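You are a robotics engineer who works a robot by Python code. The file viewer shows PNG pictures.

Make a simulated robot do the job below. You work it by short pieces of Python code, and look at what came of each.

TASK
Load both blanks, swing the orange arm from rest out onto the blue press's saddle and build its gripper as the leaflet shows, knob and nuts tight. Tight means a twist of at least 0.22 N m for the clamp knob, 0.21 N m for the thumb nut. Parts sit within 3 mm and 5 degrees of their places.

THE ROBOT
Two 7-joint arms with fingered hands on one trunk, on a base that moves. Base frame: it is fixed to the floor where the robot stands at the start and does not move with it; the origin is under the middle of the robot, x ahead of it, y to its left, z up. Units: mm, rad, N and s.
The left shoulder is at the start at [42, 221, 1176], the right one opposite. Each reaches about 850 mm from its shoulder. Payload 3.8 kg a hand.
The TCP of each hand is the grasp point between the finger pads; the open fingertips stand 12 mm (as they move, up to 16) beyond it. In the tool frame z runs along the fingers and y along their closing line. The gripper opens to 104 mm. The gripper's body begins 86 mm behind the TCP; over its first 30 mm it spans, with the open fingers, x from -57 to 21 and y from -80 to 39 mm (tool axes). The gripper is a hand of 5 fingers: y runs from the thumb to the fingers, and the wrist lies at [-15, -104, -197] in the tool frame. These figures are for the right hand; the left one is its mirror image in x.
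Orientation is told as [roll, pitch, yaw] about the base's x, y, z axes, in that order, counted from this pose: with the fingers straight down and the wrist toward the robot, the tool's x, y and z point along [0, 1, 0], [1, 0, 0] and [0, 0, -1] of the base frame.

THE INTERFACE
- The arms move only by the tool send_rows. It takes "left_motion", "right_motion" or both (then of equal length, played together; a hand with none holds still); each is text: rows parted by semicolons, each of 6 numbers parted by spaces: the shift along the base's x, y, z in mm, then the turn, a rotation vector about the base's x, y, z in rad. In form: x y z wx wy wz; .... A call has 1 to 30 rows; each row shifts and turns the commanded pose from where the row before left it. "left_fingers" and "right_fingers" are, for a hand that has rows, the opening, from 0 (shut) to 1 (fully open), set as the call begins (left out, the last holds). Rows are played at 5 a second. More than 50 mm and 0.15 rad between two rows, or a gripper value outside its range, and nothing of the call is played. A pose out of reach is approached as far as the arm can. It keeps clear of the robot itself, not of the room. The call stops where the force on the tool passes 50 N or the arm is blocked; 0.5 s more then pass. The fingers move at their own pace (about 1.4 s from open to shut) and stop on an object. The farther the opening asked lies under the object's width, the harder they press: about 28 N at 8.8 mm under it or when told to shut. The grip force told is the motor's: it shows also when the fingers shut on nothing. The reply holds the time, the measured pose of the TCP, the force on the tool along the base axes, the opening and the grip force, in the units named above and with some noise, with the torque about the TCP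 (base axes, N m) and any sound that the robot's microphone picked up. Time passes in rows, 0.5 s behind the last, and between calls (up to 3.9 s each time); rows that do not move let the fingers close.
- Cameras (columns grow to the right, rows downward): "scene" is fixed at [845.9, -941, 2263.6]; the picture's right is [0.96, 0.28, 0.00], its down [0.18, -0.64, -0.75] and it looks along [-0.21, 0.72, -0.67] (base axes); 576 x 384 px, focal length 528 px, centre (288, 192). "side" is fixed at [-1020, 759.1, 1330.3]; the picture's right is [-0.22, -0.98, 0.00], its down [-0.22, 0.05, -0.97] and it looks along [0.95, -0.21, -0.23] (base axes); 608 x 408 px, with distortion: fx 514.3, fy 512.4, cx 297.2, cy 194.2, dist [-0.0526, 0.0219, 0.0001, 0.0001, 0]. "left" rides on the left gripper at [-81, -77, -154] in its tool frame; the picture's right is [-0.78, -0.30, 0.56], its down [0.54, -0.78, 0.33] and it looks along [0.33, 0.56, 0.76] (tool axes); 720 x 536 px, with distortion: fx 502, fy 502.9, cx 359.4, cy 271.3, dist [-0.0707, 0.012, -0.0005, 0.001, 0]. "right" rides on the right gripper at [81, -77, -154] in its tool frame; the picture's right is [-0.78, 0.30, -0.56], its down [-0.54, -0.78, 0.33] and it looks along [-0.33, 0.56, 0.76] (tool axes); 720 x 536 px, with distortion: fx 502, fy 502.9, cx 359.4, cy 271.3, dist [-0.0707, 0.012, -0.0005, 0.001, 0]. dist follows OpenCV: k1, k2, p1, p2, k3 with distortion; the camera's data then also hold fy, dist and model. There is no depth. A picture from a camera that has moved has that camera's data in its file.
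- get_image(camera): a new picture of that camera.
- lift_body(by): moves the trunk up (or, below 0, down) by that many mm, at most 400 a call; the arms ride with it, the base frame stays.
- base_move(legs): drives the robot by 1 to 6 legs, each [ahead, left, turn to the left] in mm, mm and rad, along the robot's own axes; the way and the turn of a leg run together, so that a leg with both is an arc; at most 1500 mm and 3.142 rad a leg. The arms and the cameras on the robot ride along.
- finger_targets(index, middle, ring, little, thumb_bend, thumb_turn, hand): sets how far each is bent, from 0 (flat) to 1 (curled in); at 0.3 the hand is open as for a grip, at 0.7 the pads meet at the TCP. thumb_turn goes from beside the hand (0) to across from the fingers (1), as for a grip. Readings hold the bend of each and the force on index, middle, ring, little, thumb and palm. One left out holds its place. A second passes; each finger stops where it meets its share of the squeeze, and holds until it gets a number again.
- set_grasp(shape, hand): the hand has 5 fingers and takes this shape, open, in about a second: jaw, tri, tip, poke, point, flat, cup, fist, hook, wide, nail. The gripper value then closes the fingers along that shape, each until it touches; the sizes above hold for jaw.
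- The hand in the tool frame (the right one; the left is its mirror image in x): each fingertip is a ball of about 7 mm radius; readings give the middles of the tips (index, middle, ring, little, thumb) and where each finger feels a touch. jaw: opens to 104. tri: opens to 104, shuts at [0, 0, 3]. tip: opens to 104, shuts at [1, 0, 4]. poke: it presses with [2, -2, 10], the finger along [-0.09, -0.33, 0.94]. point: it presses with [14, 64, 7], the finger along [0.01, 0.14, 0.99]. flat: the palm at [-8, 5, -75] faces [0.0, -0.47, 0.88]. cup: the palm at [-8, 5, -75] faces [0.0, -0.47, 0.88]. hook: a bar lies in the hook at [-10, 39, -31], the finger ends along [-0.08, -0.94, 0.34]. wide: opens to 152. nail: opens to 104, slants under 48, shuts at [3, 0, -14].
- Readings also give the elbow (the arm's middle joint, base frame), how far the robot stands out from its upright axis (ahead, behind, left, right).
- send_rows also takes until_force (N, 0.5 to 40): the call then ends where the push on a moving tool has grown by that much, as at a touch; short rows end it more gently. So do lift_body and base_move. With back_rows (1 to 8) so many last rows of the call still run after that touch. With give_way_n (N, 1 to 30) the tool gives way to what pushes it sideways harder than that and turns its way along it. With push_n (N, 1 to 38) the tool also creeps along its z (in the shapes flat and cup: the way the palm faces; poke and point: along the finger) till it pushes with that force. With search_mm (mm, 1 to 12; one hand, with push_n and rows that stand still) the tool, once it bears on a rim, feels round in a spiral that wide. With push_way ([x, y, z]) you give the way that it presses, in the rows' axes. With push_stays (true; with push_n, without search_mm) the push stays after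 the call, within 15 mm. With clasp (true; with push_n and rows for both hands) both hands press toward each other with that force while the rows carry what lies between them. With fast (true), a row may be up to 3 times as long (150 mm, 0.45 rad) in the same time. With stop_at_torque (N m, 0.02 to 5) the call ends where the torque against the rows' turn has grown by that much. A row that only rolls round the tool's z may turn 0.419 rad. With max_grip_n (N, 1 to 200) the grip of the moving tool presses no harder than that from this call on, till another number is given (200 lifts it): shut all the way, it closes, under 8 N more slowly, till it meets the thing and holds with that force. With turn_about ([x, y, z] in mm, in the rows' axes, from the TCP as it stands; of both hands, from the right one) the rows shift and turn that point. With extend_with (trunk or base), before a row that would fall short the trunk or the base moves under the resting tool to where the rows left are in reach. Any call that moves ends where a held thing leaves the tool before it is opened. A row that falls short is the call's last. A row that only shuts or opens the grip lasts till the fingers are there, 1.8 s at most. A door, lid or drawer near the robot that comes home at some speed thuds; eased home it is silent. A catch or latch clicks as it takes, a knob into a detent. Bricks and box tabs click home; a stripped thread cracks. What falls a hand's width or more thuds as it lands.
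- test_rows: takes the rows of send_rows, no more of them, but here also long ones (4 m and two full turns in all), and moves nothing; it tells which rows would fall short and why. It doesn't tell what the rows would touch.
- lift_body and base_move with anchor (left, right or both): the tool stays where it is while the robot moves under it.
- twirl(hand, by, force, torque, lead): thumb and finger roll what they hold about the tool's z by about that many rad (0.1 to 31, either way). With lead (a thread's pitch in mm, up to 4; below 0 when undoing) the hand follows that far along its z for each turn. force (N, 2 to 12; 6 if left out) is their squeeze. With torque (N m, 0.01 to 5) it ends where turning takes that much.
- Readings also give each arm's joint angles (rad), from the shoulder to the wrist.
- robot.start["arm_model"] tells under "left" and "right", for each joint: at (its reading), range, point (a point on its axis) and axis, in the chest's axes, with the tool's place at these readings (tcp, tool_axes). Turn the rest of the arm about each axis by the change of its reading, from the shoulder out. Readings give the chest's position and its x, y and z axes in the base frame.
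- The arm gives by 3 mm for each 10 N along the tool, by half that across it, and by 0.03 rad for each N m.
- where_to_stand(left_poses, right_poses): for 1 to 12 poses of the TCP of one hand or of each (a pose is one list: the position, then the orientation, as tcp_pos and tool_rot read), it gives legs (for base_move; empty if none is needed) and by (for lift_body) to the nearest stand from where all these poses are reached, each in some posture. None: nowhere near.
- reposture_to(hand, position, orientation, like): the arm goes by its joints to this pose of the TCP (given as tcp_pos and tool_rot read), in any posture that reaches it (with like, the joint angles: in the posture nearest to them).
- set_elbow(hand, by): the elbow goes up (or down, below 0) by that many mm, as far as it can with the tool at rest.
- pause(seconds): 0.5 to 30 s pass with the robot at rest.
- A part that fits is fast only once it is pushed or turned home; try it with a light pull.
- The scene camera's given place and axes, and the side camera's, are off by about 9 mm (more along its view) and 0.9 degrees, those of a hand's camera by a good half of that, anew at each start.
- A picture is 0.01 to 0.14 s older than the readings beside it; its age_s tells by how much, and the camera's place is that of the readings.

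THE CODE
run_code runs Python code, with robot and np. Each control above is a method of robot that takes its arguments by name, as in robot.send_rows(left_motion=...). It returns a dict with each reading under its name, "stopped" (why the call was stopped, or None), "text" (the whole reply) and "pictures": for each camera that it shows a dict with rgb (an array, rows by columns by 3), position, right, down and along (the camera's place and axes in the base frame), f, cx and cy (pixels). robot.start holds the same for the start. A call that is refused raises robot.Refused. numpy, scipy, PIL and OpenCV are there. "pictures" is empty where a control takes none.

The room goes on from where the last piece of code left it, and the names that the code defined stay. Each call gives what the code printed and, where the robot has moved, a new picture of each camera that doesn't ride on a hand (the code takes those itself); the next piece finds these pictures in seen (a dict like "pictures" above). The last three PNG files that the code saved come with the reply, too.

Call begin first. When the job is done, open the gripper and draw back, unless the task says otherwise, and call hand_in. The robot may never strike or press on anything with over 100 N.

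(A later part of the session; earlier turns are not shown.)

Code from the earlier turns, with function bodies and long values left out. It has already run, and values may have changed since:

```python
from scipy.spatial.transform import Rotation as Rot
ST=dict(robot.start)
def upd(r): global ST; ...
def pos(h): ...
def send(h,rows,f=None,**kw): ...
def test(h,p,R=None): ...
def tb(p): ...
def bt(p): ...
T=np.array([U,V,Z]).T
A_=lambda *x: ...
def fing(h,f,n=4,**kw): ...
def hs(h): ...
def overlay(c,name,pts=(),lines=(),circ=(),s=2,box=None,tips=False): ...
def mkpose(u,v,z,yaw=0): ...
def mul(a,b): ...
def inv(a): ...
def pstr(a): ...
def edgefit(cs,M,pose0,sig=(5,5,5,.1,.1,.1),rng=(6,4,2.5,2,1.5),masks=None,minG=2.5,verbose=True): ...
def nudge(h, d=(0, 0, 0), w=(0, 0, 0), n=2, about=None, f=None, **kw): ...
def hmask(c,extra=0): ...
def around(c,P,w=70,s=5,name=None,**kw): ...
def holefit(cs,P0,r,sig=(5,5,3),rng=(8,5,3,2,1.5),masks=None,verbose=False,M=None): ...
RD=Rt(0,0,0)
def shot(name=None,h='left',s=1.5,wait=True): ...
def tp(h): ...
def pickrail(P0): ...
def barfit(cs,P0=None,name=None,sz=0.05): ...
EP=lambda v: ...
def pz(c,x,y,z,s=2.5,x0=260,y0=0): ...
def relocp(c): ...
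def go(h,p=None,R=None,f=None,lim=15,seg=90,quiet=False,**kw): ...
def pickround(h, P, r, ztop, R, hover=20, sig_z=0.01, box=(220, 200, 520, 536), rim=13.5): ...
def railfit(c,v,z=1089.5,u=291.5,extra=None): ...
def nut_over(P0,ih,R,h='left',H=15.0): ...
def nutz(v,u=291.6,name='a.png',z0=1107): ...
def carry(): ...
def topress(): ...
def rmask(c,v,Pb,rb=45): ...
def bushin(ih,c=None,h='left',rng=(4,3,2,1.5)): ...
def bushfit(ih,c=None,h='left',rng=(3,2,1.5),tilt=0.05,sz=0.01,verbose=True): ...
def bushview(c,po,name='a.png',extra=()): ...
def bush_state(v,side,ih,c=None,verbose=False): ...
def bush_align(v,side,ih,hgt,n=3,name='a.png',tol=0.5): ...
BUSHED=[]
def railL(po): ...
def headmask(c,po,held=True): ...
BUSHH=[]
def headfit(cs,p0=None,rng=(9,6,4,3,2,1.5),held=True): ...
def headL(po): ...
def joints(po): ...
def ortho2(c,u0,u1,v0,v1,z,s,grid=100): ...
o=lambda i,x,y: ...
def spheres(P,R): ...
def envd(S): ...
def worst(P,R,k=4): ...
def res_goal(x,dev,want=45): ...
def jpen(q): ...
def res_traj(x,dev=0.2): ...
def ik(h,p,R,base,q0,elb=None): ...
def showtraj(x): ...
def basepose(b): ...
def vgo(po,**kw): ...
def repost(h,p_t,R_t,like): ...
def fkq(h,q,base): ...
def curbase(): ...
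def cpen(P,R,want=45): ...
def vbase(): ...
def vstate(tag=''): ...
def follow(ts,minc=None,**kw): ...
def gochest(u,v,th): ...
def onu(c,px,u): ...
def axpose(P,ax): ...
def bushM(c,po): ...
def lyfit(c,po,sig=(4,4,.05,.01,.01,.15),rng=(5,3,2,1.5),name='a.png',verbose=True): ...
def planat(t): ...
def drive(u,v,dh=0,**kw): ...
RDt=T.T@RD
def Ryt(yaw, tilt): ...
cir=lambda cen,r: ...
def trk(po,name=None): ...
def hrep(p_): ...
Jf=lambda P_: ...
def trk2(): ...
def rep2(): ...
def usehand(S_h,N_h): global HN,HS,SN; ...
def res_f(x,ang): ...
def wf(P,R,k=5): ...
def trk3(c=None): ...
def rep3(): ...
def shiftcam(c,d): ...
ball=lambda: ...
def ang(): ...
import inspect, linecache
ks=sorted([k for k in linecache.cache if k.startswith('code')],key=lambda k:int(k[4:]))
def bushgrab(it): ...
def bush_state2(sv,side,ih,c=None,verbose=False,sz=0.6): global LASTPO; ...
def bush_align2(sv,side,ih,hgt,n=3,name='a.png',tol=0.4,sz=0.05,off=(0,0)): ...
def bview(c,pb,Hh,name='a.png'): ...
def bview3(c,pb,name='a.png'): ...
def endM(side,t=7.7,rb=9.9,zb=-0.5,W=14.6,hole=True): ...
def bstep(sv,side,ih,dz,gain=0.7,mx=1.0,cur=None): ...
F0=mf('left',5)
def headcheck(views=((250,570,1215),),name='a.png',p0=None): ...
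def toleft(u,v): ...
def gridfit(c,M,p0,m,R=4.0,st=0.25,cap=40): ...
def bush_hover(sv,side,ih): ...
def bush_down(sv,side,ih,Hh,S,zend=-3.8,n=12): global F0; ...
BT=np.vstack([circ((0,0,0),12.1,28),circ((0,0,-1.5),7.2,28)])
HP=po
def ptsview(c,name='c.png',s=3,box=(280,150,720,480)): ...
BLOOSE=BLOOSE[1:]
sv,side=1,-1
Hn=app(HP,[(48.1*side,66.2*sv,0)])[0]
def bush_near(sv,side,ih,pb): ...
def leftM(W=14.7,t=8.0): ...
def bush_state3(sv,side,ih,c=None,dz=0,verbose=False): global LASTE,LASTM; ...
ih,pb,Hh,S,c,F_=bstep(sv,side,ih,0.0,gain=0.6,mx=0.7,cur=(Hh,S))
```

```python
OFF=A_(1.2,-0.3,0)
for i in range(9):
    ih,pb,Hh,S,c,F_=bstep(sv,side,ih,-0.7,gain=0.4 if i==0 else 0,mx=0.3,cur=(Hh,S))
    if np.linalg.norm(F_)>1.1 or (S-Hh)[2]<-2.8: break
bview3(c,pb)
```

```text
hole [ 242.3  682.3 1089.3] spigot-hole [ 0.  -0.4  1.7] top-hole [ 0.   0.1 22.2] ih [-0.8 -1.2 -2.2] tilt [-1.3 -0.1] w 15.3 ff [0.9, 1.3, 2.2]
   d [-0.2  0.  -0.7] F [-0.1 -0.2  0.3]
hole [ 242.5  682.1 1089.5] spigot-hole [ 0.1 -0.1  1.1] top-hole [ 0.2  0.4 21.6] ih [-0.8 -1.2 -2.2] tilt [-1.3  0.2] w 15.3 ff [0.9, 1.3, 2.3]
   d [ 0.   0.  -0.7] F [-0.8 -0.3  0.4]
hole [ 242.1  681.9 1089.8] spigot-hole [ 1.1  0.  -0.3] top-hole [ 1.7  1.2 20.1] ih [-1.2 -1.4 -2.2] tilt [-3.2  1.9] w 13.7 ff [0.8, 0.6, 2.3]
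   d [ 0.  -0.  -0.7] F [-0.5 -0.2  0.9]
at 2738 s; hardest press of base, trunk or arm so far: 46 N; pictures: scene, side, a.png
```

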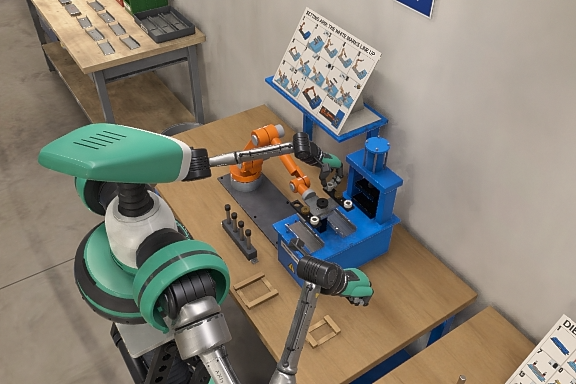

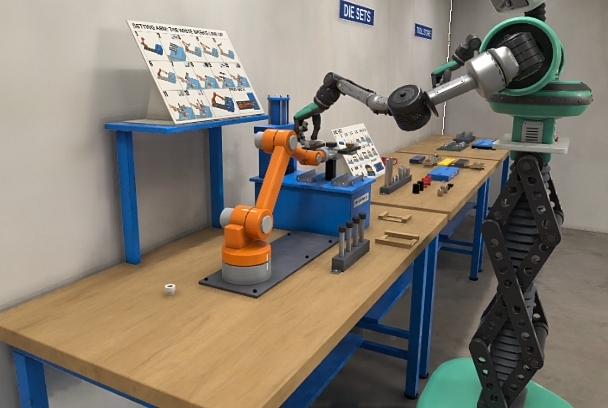

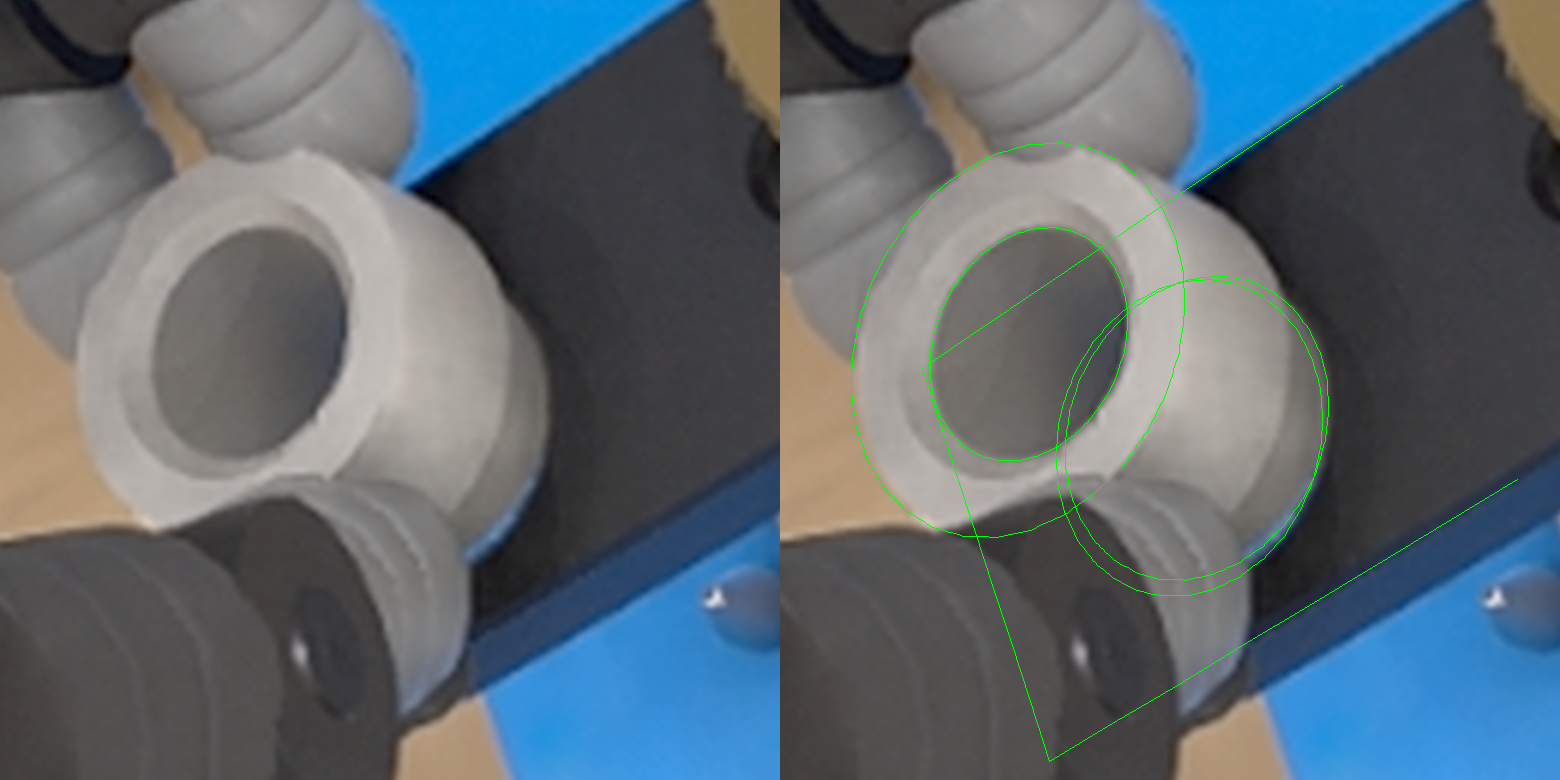

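```python
def bmove(d):
    r=send('left',[np.r_[bt(A_(*d)),0,0,0]]+[np.zeros(6)]*3); F_=tb(ST['left_mean force'])-F0
    out=bush_state3(sv,side,ih); print('   d',np.round(d,1),'F',F_.round(1)); return (*out,F_)
ih,pb,Hh,S,c,F_=bmove((-0.6,-0.7,0))
if np.linalg.norm(F_)<0.9: ih,pb,Hh,S,c,F_=bmove((0,0,-0.7))
bview3(c,pb)
```

```text
hole [ 242.   682.5 1090. ] spigot-hole [ 0.8 -0.1  0.1] top-hole [ 1.3  0.6 20.6] ih [-1.5 -1.  -2.2] tilt [-1.9  1.5] w 13.6 ff [1.3, 0.8, 2.3]
   d [-0.6 -0.7  0. ] F [-0.2 -0.4  0.1]
hole [ 242.5  682.4 1089.9] spigot-hole [ 0.7 -0.2  0.2] top-hole [ 1.3  0.5 20.7] ih [-1.5 -1.  -2.2] tilt [-2.   1.7] w 13.6 ff [1.3, 0.9, 2.3]
   d [ 0.   0.  -0.7] F [-0.2 -0.6  0. ]
at 2741 s; hardest press of base, trunk or arm so far: 46 N; pictures: scene, side, a.png
```

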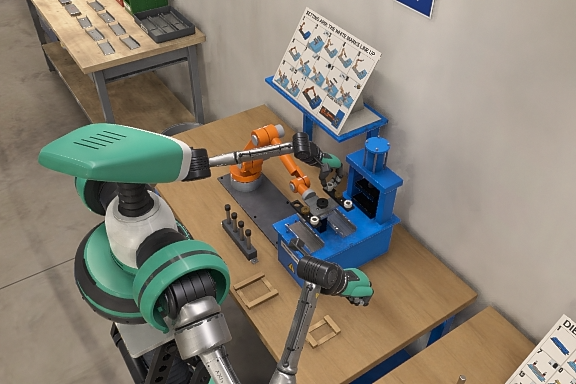

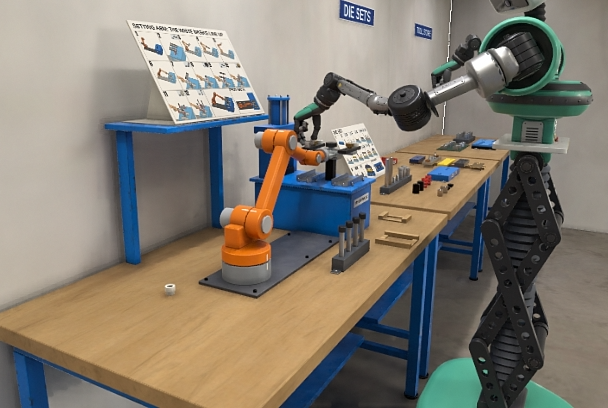

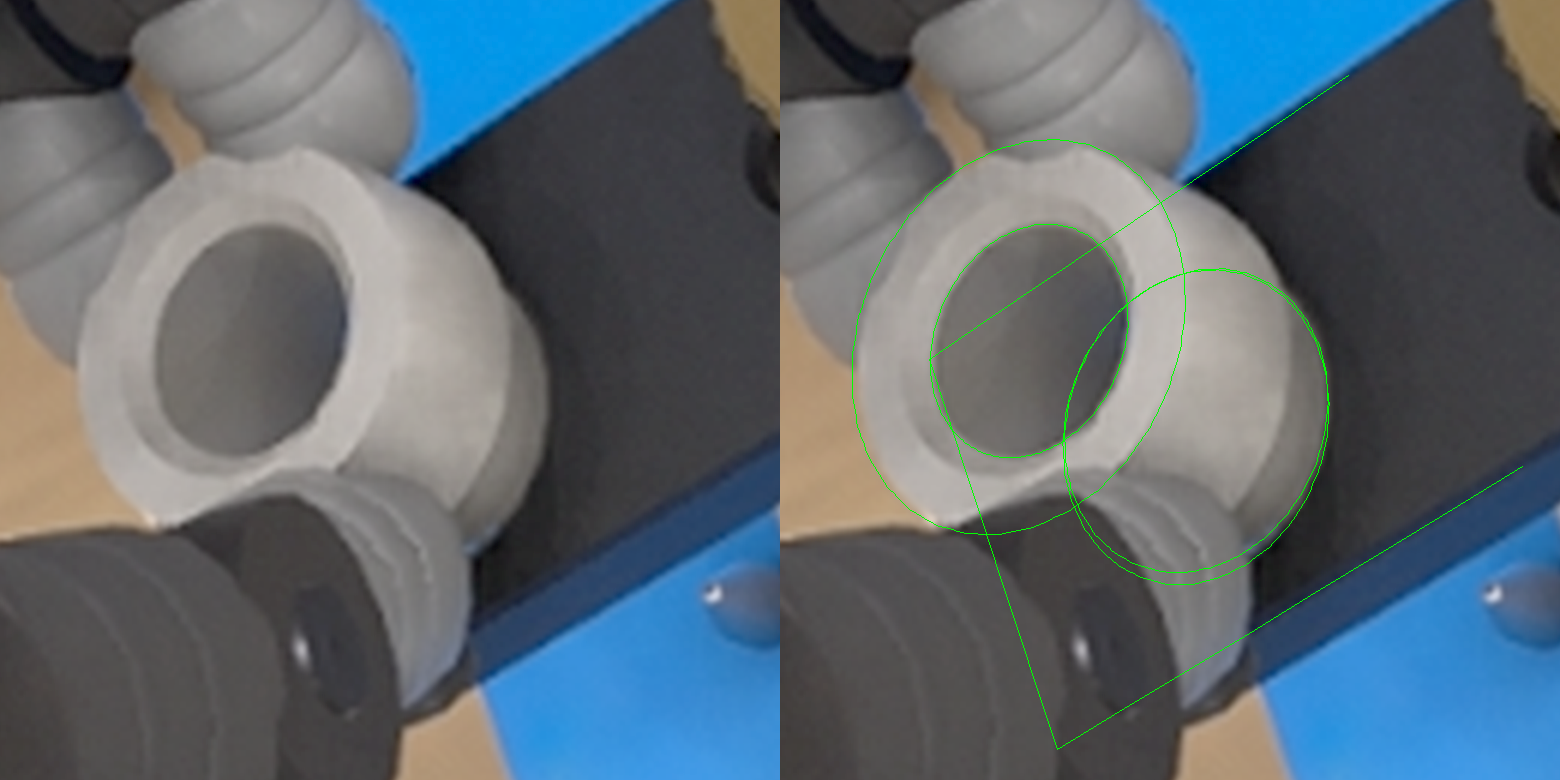

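```python
for i in range(7):
    ih,pb,Hh,S,c,F_=bmove((-0.1,-0.1,-0.8))
    if np.linalg.norm(F_)>1.2 or (pb[1]-Hh)[2]<17.3: break
bview3(c,pb)
```

```text
hole [ 242.1  682.5 1089.7] spigot-hole [ 0.2  0.7 -1.4] top-hole [ 1.4  0.7 19. ] ih [-1.4 -0.9 -2.2] tilt [0.  3.3] w 13.6 ff [1.3, 0.9, 2.4]
   d [-0.1 -0.1 -0.8] F [-0.3 -0.2  0.7]
hole [ 242.1  682.4 1089.8] spigot-hole [ 0.2  0.8 -1.5] top-hole [ 1.2  0.8 19. ] ih [-1.1 -1.  -2.2] tilt [0.2 2.5] w 13.6 ff [1.1, 1.5, 2.7]
   d [-0.1 -0.1 -0.8] F [-0.3 -0.1  0.6]
hole [ 241.5  681.7 1089.9] spigot-hole [ 1.4 -0.2 -3. ] top-hole [ 1.7  0.1 17.4] ih [-1.5 -1.5 -2.2] tilt [-0.9  0.7] w 11.3 ff [1.0, 1.3, 2.8]
   d [-0.1 -0.1 -0.8] F [-0.4 -0.6  0.6]
hole [ 241.9  682.1 1089.9] spigot-hole [ 1.1 -0.1 -4.5] top-hole [ 1.7  1.  16. ] ih [-1.7 -0.8 -2.2] tilt [-3.1  1.8] w 14.6 ff [1.5, 1.0, 2.5]
   d [-0.1 -0.1 -0.8] F [-0.5 -0.7  0.3]
at 2747 s; hardest press of base, trunk or arm so far: 46 N; pictures: scene, side, a.png
```

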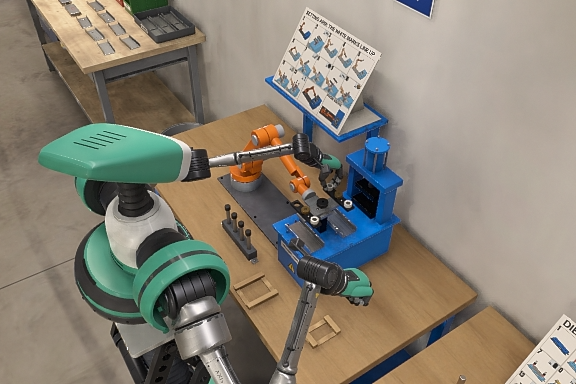

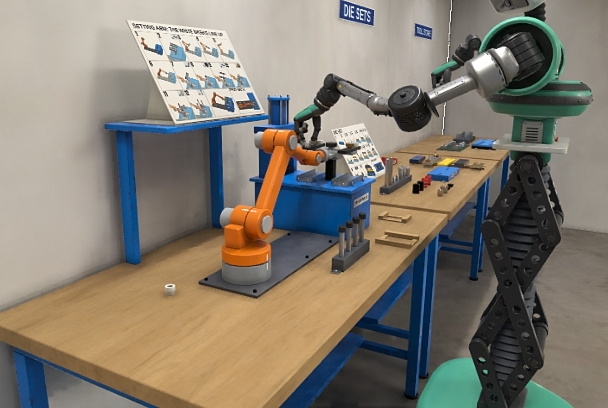

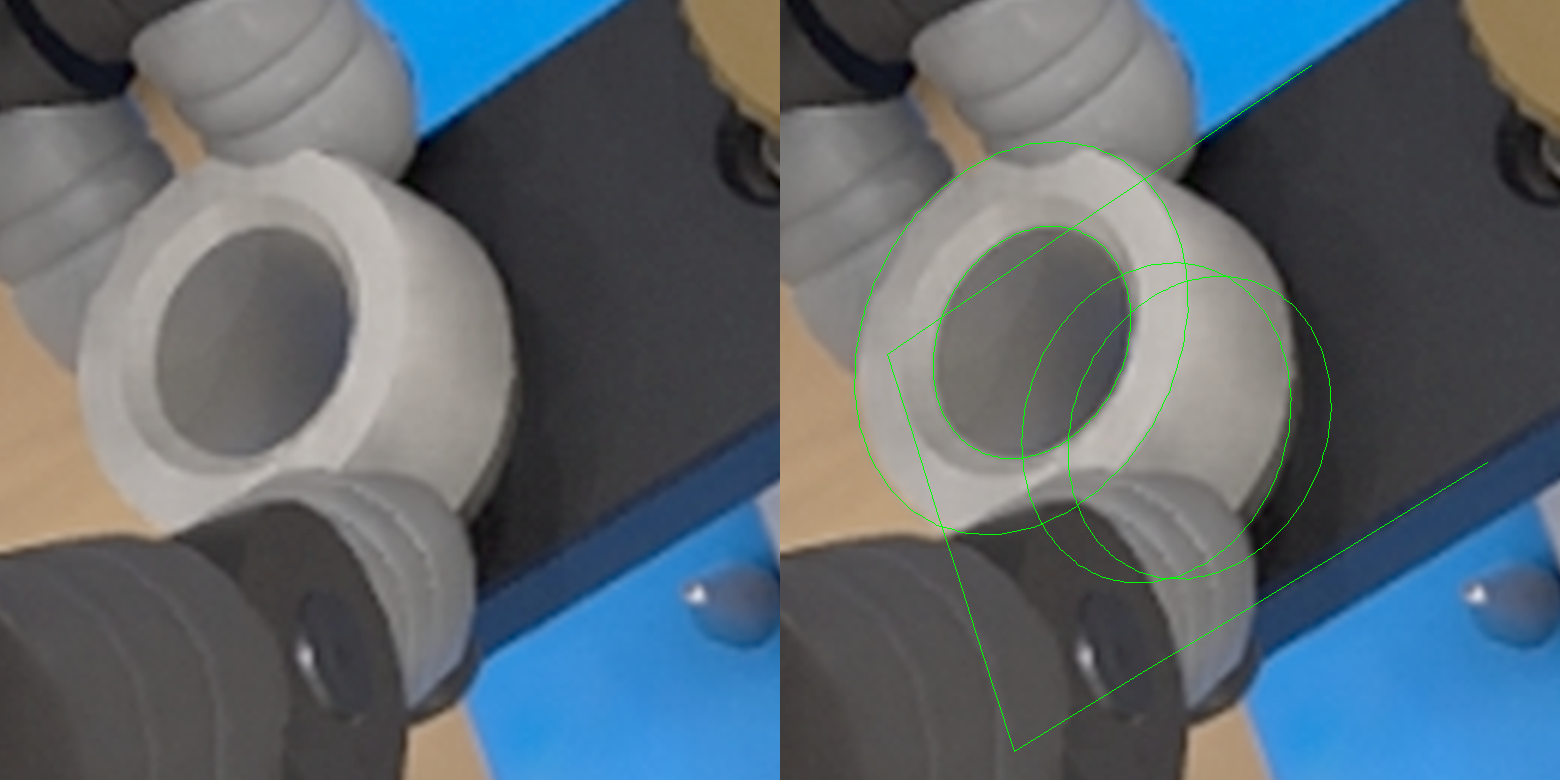

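```python
r=fing('left',0.33,n=5); hs('left')
c=shot(); around(c,Hh+A_(0,0,10),80,6,'b.png',circ=[(Hh+A_(0,0,12),12.1)]);
r=nudge('left',(0,0,24),n=4); r=nudge('left',(0,0,60),n=4); hs('left')
BUSHH.append((-48.1,66.2)); BUSHED.append(Hn)
def bushcheck(po,cs):
    for b in BUSHH:
        p0=mul(po,mkpose(*b,12)); pb=edgefit(cs,BT,p0,sig=(3,3,3,.05,.05,1e-4),rng=(3,2,1.5),minG=1.5,verbose=False,masks=[hmask(c_) for c_ in cs]); print(b,pstr(mul(inv(po),pb)))
po,cs=headcheck(((170,600,1220),(250,570,1205))); bushcheck(po,cs)
```

```text
left p [ 241.5  683.7 1103.5] F [0.2 0.1 0.8] M [-0.   -0.04 -0.01] w 34.6 g 0.1 ff [0.0, 0.0, 0.0, 0.1, 0.1, 0.1] stop None
left p [ 240.5  683.3 1189.3] F [-1.   0.6  0.8] M [0.01 0.01 0.  ] w 34.6 g 0.1 ff [0.1, 0.0, 0.1, 0.0, 0.0, 0.1] stop None
fit pos [ 291.98  619.16 1088.58] rpy(deg) [-0.07 -0.34  0.79] n 519 / 1104 med 0.40
head [ 292.   619.2 1088.6] pitch -0.3 W [ 151.8 1069.8] [-0.07 -0.34  0.79]
(48.1, 66.2) pos [48.21 66.79 12.19] rpy(deg) [ 0.54  0.07 -0.  ]
(48.1, -66.2) pos [ 48.49 -66.87  14.08] rpy(deg) [-1.43  0.41  0.  ]
(-48.1, 66.2) pos [-47.78  65.43  13.12] rpy(deg) [0.1  0.34 0.  ]
at 2757 s; hardest press of base, trunk or arm so far: 46 N; pictures: scene, side, b.png, a.png
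```

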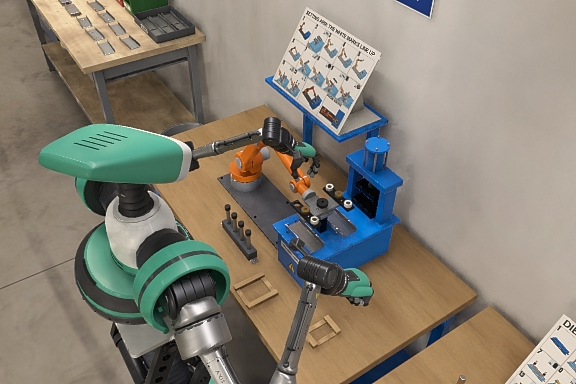

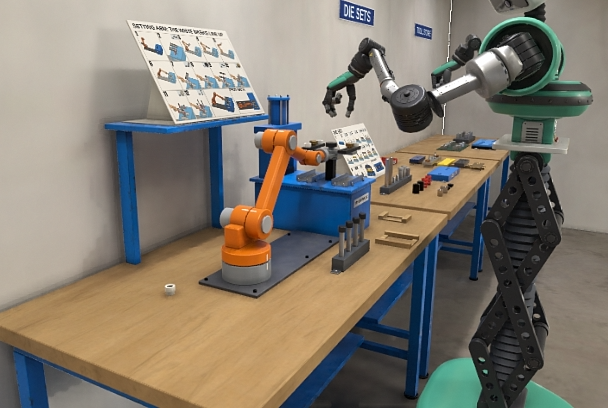

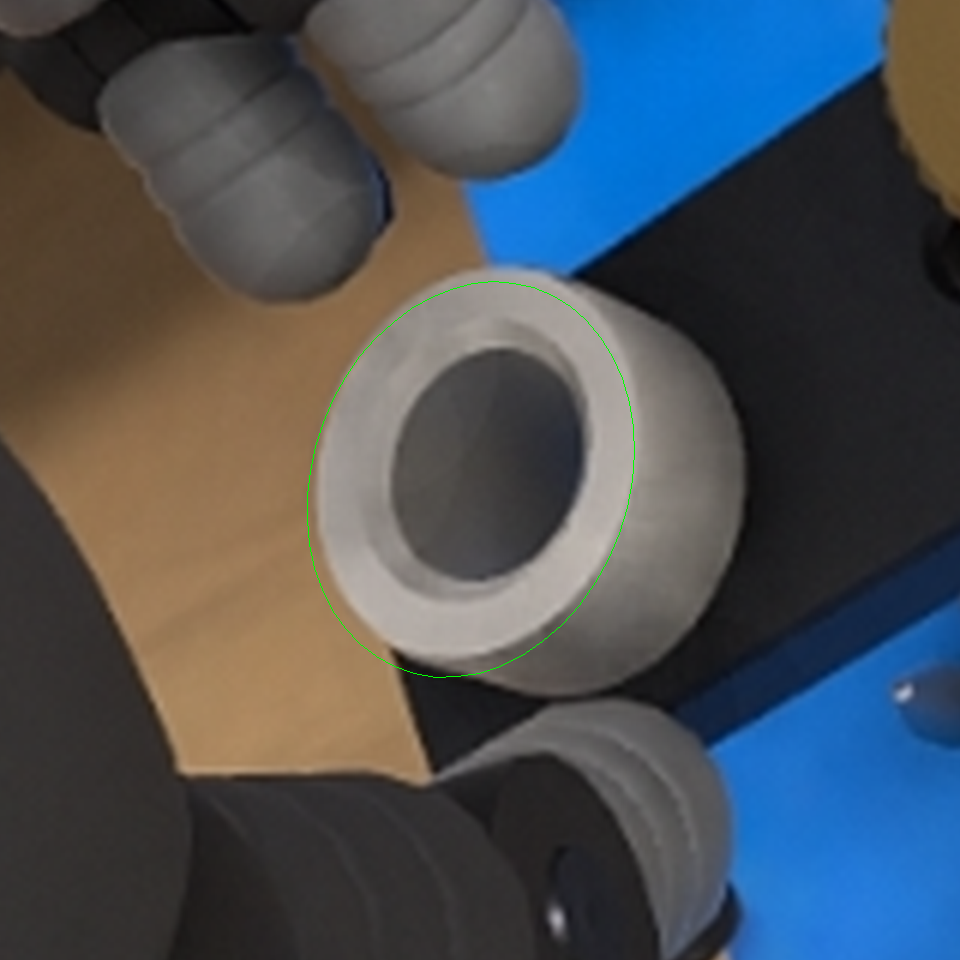

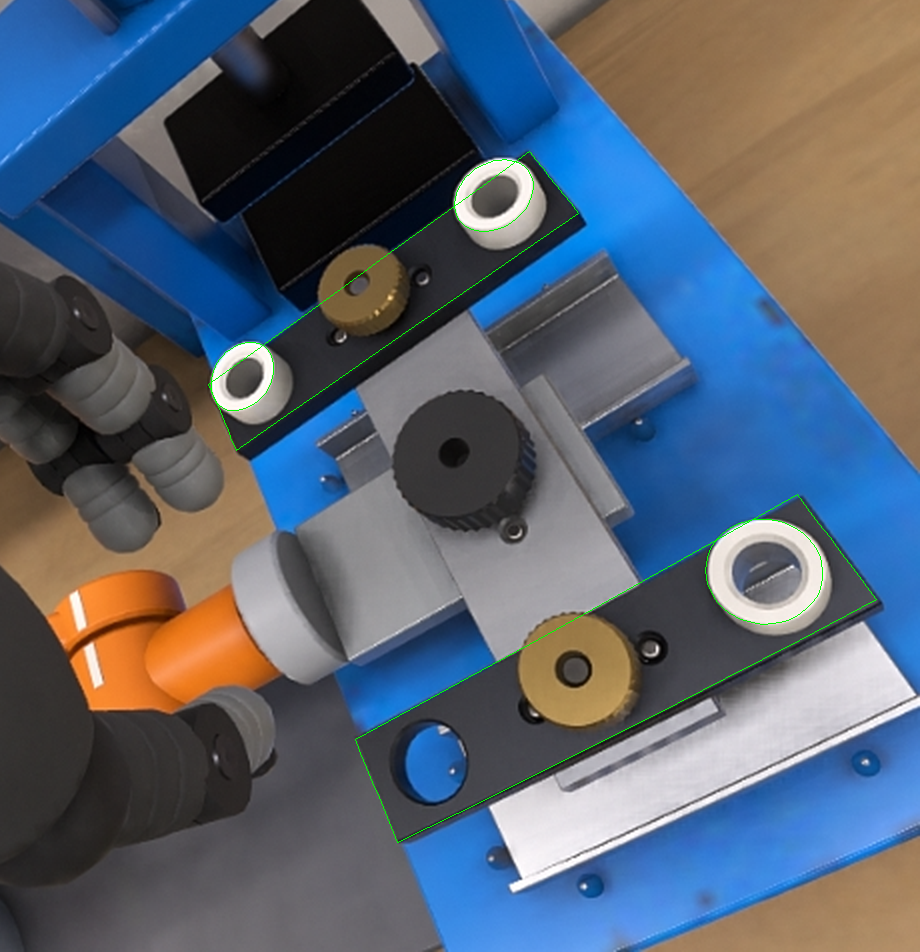

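```python
HP=(po[0],(po[1]+HP[1])/2)
fing('left',0.45); toleft(-290,55)
B=BLOOSE[0]
b_=curbase(); q=np.array(ST['left_joint angles'])
for yaw in (0,-0.3,-0.5,-0.7):
    Ry=Rot.from_rotvec([0,0,yaw]).as_matrix()
    q1=ik('left',B,Ry@RDt,b_,np.array([0.4,0.5,-0.8,1.2,0.2,-0.8,0.8])); P,R=fkq('left',q1,b_)
    print(yaw,q1.round(2),'err %.1f'%np.linalg.norm(P[7]-B),worst(P,R,3),test('left',bt(B),T@Ry@RDt).split('\n')[0][:150])
```

```text
drive (array([368.919,  10.178]), np.float64(-0.00533866885122436)) None
drive (array([-275.815,   14.013]), np.float64(-0.003338668851224358)) None
drive (array([-291.584,   52.526]), np.float64(-0.002338668851224357)) None
left p [-536.2  473.7 1239.2] F [-0.4  0.8 -0.5] M [-0.02  0.01 -0.02] w 45.7 g 0.1 ff [0.0, 0.1, 0.1, 0.1, 0.0, 0.0] stop None
0 [ 0.91 -0.07 -0.87  0.2   0.27 -0.36  0.63] err 42.2 [(-8, 'cam-or0'), (42, 'mount-or0'), (65, 'th2-bench')] left hand would fall short: row 6 (row 6: the arm is stretched; short by 58.0 mm and 0.0 rad; the last pose is in reach with the trunk moved by -200.0
-0.3 [ 0.9  -0.04 -0.7   0.2   0.67 -0.32 -0.15] err 44.2 [(13, 'cam-or0'), (61, 'mount-or0'), (66, 'th2-bench')] left hand would fall short: row 6 (row 6: the arm is stretched; short by 62.0 mm and 0.035 rad; the last pose is in reach with the trunk moved by -200
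-0.5 [ 0.9  -0.03 -0.61  0.2   0.92 -0.37 -0.64] err 48.0 [(31, 'cam-or0'), (67, 'th2-bench'), (69, 'idx-bench')] left hand would fall short: row 6 (row 6: the arm is stretched; short by 68.0 mm and 0.052 rad; the last pose is in reach with the trunk moved by -200
-0.7 [ 0.91 -0.02 -0.58  0.2   1.1  -0.44 -0.99] err 53.3 [(51, 'cam-or0'), (70, 'th2-bench'), (71, 'k1-or0')] left hand would fall short: row 6 (row 6: the arm is stretched; short by 79.0 mm and 0.105 rad; the last pose is in reach with the trunk moved by -250
at 2768 s; hardest press of base, trunk or arm so far: 46 N; pictures: scene, side
```

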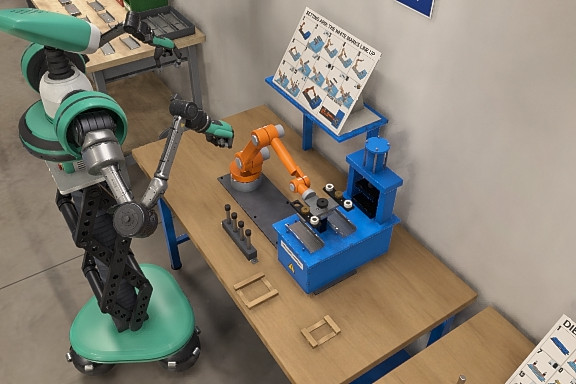

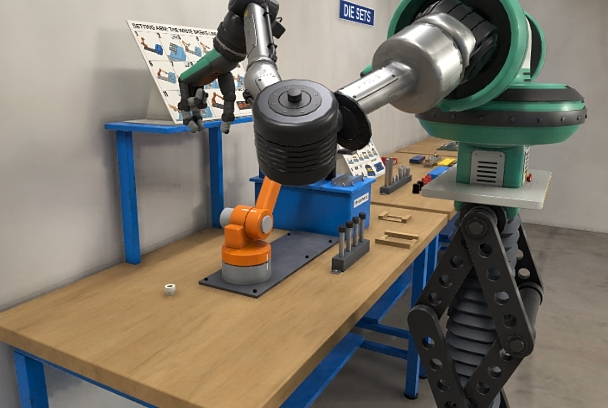

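```python
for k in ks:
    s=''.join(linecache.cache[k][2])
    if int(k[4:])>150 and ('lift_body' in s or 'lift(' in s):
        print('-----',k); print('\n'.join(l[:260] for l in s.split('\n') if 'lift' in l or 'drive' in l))
print(tb(ST['right_elbow']),tb(pos('right')),np.round(ST['right_joint angles'],2),ST['stands out'],curbase())
for dz in (-150,-200,-250):
    b2=curbase()[:4].copy(); b2[3]+=dz
    for yaw in (-0.5,-0.7):
        Ry=Rot.from_rotvec([0,0,yaw]).as_matrix()
        q1=ik('left',B,Ry@RDt,b2,np.array([0.8,0.4,-0.8,1.0,0.6,-0.8,0.0])); P,R=fkq('left',q1,b2)
        print(dz,yaw,q1.round(2),'err %.1f'%np.linalg.norm(P[7]-B),P[3].round(),worst(P,R,3))
```

```text
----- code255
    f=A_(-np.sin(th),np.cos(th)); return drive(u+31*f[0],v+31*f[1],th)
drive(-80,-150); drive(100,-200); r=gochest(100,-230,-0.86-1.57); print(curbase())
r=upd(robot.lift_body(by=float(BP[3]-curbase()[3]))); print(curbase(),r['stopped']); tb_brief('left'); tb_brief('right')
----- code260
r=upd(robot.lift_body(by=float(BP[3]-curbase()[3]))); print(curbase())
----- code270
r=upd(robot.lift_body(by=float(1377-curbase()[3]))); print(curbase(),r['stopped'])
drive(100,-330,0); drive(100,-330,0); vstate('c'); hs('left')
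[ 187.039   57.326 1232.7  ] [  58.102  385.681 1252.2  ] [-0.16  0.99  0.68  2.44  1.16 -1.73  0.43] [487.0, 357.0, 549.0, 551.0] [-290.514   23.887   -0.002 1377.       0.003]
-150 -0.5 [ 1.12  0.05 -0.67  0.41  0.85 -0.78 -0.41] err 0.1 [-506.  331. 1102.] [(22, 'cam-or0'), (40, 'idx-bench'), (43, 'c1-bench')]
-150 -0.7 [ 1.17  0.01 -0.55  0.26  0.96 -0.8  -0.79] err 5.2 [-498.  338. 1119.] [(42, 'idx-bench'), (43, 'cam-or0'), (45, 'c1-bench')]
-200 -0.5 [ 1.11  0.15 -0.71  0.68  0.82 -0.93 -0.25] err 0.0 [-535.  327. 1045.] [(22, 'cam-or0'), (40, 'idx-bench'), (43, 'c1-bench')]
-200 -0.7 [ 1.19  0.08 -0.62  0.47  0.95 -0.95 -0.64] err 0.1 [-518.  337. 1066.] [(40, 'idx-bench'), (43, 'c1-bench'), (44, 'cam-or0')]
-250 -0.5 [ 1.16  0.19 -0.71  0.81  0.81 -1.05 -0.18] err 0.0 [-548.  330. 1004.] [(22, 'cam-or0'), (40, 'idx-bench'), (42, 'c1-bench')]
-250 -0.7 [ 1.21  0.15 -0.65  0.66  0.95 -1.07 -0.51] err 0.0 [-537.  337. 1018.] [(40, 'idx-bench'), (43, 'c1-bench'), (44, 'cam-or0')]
at 2768 s; hardest press of base, trunk or arm so far: 46 N; pictures: none, as the robot has not moved
```

```python
p=tb(pos('right')); go('right',p+A_(0,-10,80),RD,step=20,quiet=True)
r=upd(robot.lift_body(by=-110)); print(curbase(),r['stopped'],ST['stands out'])
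r=upd(robot.lift_body(by=-110)); print(curbase(),r['stopped'],ST['stands out']); hs('left'); hs('right'); print(tb(ST['right_elbow']),tb(ST['left_elbow']))
RY=T@Rot.from_rotvec([0,0,-0.62]).as_matrix()@RDt
go('left',(-470,620,1000),RY,step=25); c=shot(); overlay(c,'a.png',circ=[(B,12.5)],s=1.5)
print(test('left',bt(B+A_(0,0,-3)),RY).split('\n')[0])
```

```text
[-288.803   31.212   -0.003 1267.       0.038] None [484.0, 356.0, 548.0, 567.0]
[-288.302   60.025   -0.003 1156.2      0.137] None [484.0, 356.0, 556.0, 565.0]
left p [-534.9  468.8 1022. ] F [ 0.9 -0.6  0. ] M [-0.01  0.    0.02] w 45.7 g 0.0 ff [0.0, 0.0, 0.0, 0.0, 0.0, 0.0] stop None
right p [  57.9  375.2 1113.4] F [ 0.3 -0.1  0.4] M [0.   0.01 0.  ] w 0.0 g 0.1 ff [0.1, 0.0, 0.1, 0.0, 0.1, 0.0] stop None
[ 198.931  137.165 1038.4  ] [-762.885  195.853 1037.7  ]
left at [-469.9  620.6  998. ] err 2.1 0.007 clear (150, 'elbow-box4') elb [-682.  300. 1024.] q [1.035, 0.691, -0.515, 1.733, 1.08, -1.517, -0.01]
every row is in reach
at 2777 s; hardest press of base, trunk or arm so far: 46 N; pictures: scene, side, a.png
```

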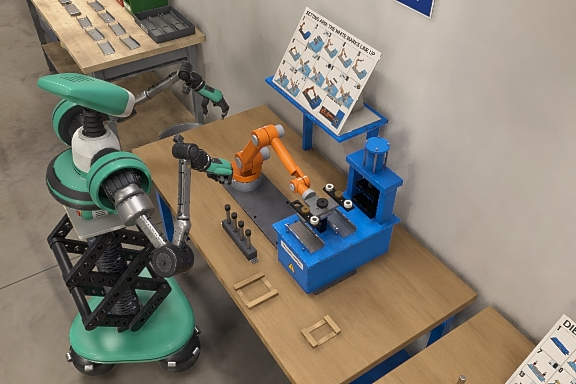

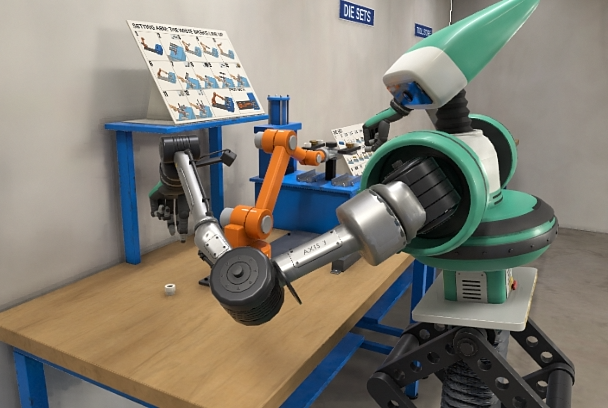

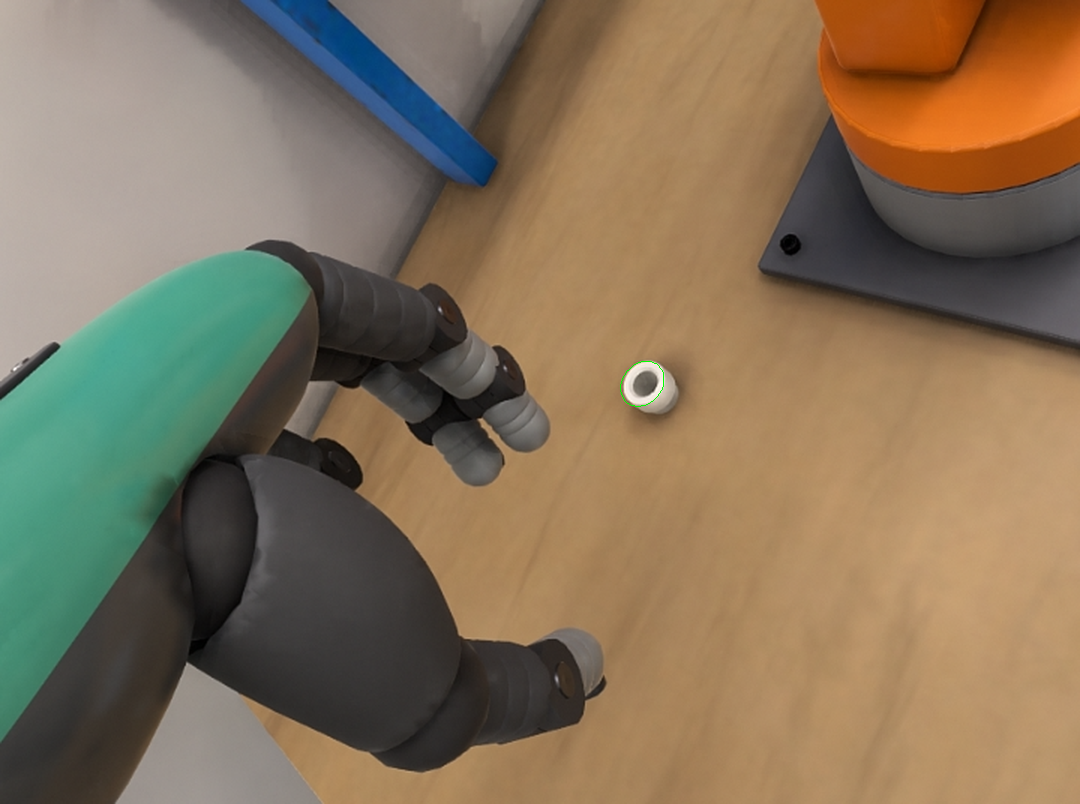

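```python
B=holefit([c],B,12.2,sig=(6,6,.01),rng=(6,4,2,1.5)); print(B)
go('left',(B[0]-25,B[1]-15,910),RY,step=20); go('left',B+A_(0,0,45),RY,step=12)
P,it=pickround('left',B,12.0,-1.2,RY,rim=12.5)
```

```text
[-392.078  729.371  821.   ]
left at [-418.3  713.4  909.1] err 1.8 0.007 clear (99, 'cam-orange0') elb [-609.  344. 1020.] q [1.129, 0.407, -0.667, 1.232, 0.923, -1.272, -0.168]
left at [-392.3  730.5  866.6] err 1.3 0.007 clear (56, 'cam-orange0') elb [-579.  348. 1012.] q [1.124, 0.311, -0.7, 1.079, 0.888, -1.155, -0.216]
[-392.1  730.3  821. ] [ -0.2   1.2 -19.6]
left p [-392.3  730.3  819.1] F [-0.2  0.5  1. ] M [-0.   -0.01  0.01] w 45.7 g 0.1 ff [0.0, 0.0, 0.1, 0.1, 0.1, 0.0] stop None
[-392.4  730.5  821. ] in tool [ 0.7 -1.3 -0.9]
at 2786 s; hardest press of base, trunk or arm so far: 46 N; pictures: scene, side, a.png
```

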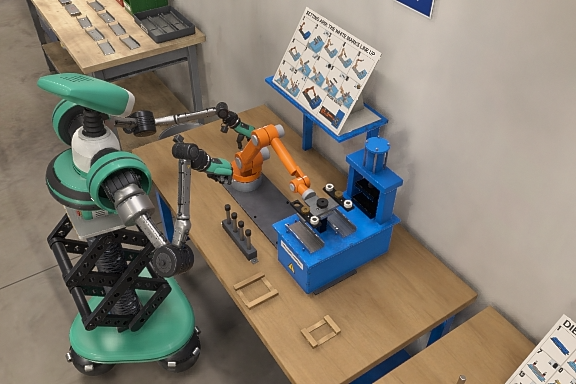

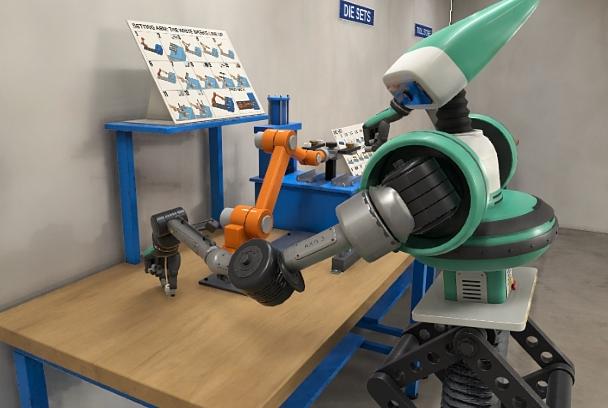

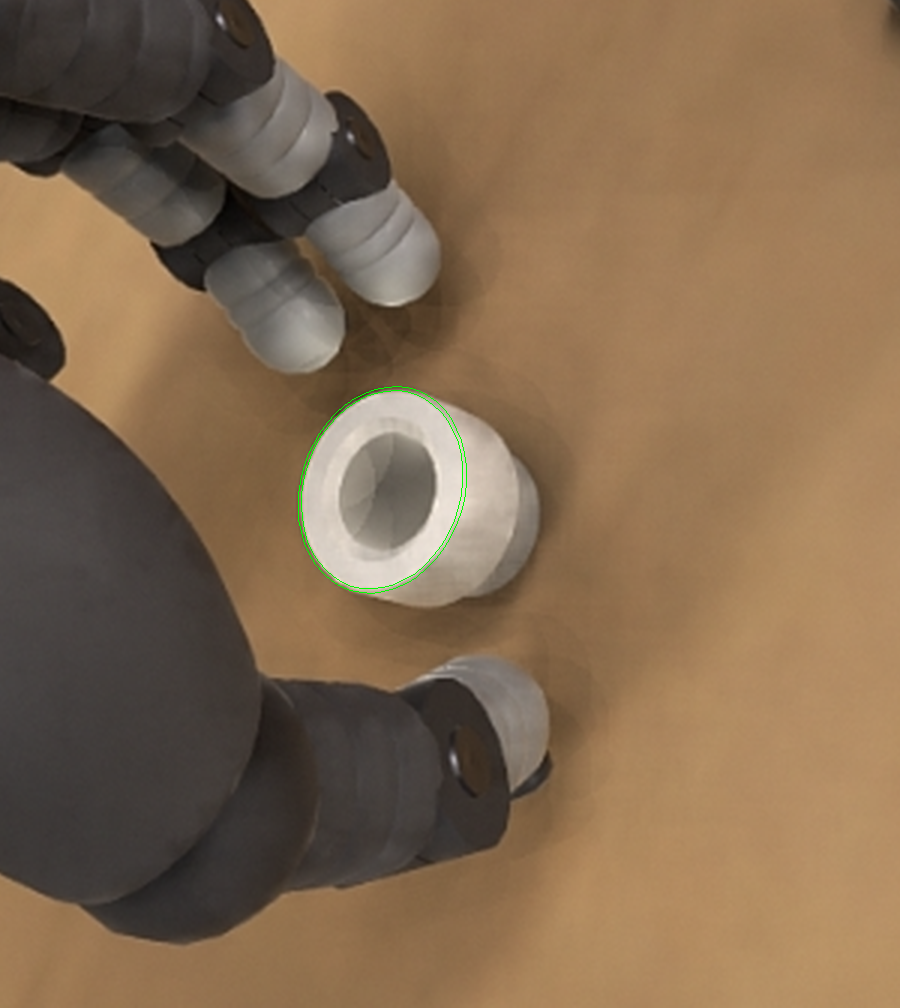

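```python
ih=bushgrab(it+A_(0.2,0,0))
```

```text
[-0.4  1.2 -2.2]
left p [-395.3  727.2  818.8] F [ 0.1 -0.   0.3] M [0.02 0.01 0.  ] w 17.5 g 2.8 ff [1.5, 2.1, 0.0, 0.0, 3.3, 0.1] stop None
[[-8.7, 15.7, 3.6], [9.3, 14.2, 4.0], [25.3, -5.2, -61.1], [35.3, -7.0, -65.6], [0.0, -19.1, 3.5]] [[-6.0, 11.3, 4.3], [5.7, 9.8, 4.1], None, None, [-0.9, -13.4, 2.7]]
left p [-393.2  728.1  847.6] F [ 0.5 -0.5 -0.6] M [0.06 0.01 0.  ] w 17.5 g 2.4 ff [1.4, 2.1, 0.0, 0.0, 3.2, 0.0] stop None
fit pos [-392.22  726.82  851.96] rpy(deg) [-0.83  3.73 -0.03] n 55 / 76 med 0.39
[-1.35 -0.86 -3.11] [[-8.7, 15.7, 3.6], [9.3, 14.2, 4.0], [25.3, -5.2, -61.1], [35.3, -7.0, -65.6], [0.0, -19.1, 3.5]] [[-6.2, 10.9, 4.6], [5.6, 10.7, 4.1], None, None, [-1.8, -12.8, 2.5]]
at 2793 s; hardest press of base, trunk or arm so far: 46 N; pictures: scene, side, a.png
```

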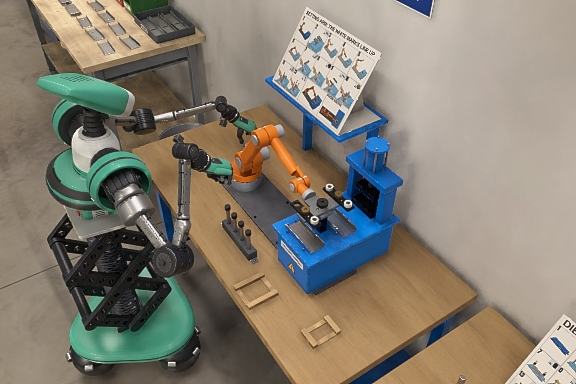

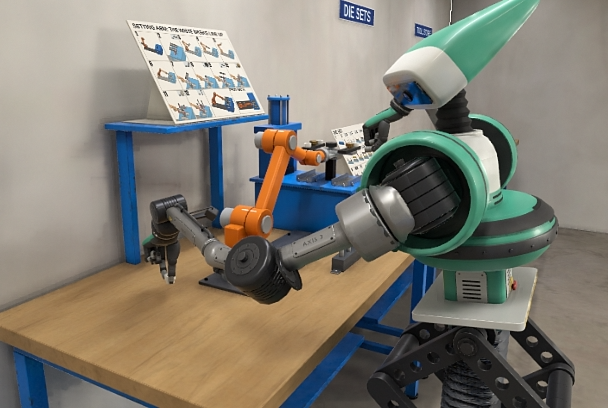

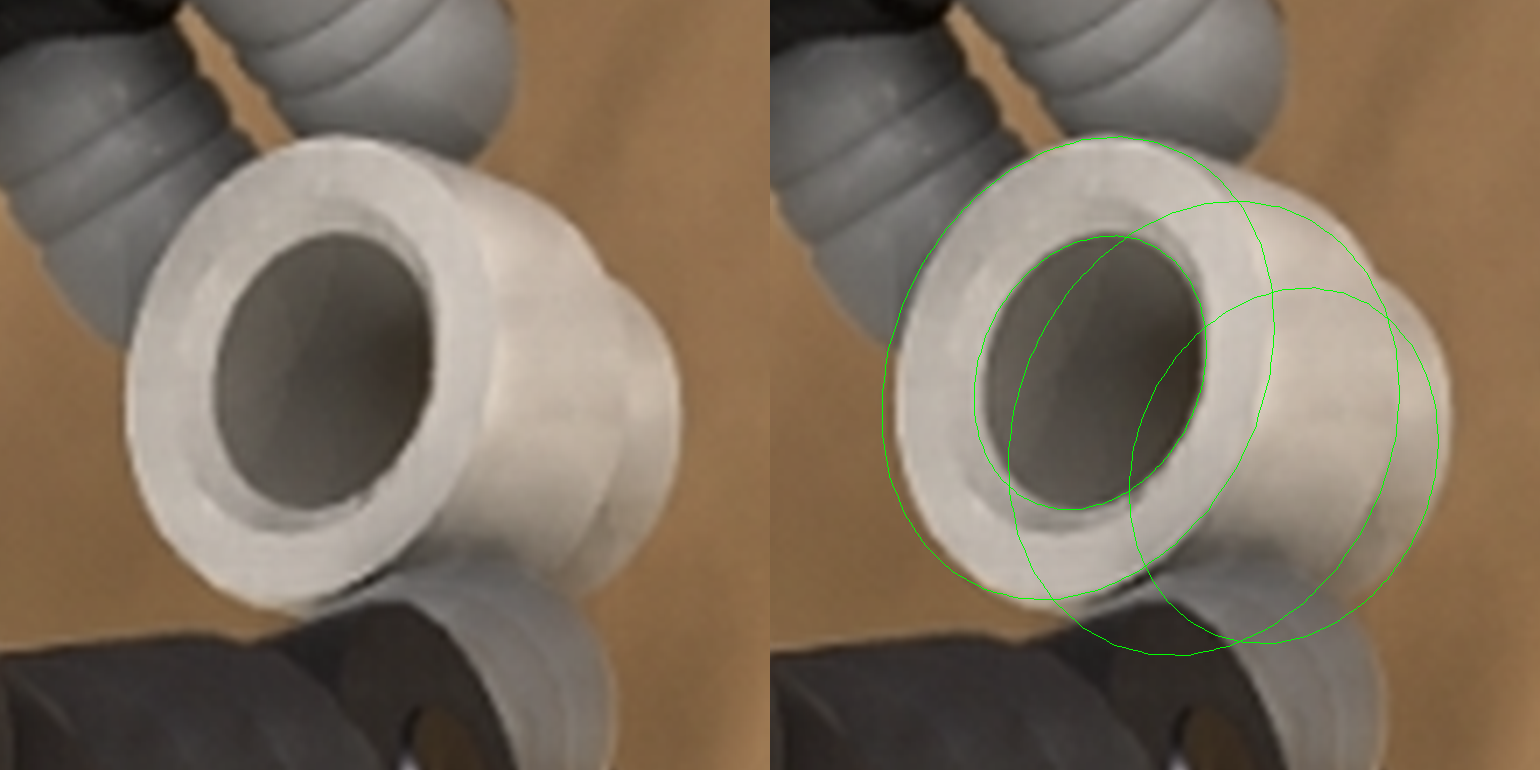

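```python
go('left',(-420,700,910),RY,step=15,quiet=True); go('left',(-480,600,990),RY,step=20,quiet=True); go('left',(-520,480,1010),RD,step=20)
c=shot()
for z0 in (-3.1,-2.2):
    ih2,pb,c=bushfit(A_(-0.5,-0.9,z0),c,rng=(5,3,2,1.5),tilt=0.1); print(ih2.round(2))
ih2,pb,c=bushfit(ih2,c,rng=(2,1.5),tilt=0.1,sz=2); print(ih2.round(2)); bushview(c,pb)
r=upd(robot.lift_body(by=110)); r=upd(robot.lift_body(by=float(1377-curbase()[3]))); print(curbase(),r['stopped']); hs('left'); hs('right')
```

```text
left at [-519.3  480.  1012.1] err 2.2 0.004 clear (177, 'elbow-box4') elb [-755.  209. 1032.] q [0.696, 1.03, -0.253, 2.393, 0.955, -1.747, 0.817]
fit pos [-517.98  479.66 1015.51] rpy(deg) [-2.86  0.12 -0.  ] n 75 / 76 med 0.32
[-1.9  -1.21 -3.1 ]
fit pos [-518.45  480.12 1014.61] rpy(deg) [-2.2  -0.5   0.01] n 74 / 76 med 0.25
[-1.43 -0.74 -2.2 ]
fit pos [-519.23  480.83 1013.19] rpy(deg) [-1.66 -1.14  0.02] n 73 / 76 med 0.24
[-0.66 -0.03 -0.79]
[-289.514   20.912   -0.002 1377.8      0.   ] None
left p [-521.4  480.3 1230. ] F [-0.6  1.2 -0.4] M [ 0.   -0.04  0.03] w 16.6 g 2.8 ff [1.1, 2.5, 0.1, 0.1, 3.4, 0.0] stop None
right p [  56.7  377.6 1328. ] F [ 0.3 -0.3 -0.3] M [-0.   -0.03  0.01] w 0.0 g 0.2 ff [0.0, 0.1, 0.1, 0.1, 0.0, 0.1] stop None
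at 2803 s; hardest press of base, trunk or arm so far: 46 N; pictures: scene, side, a.png
```

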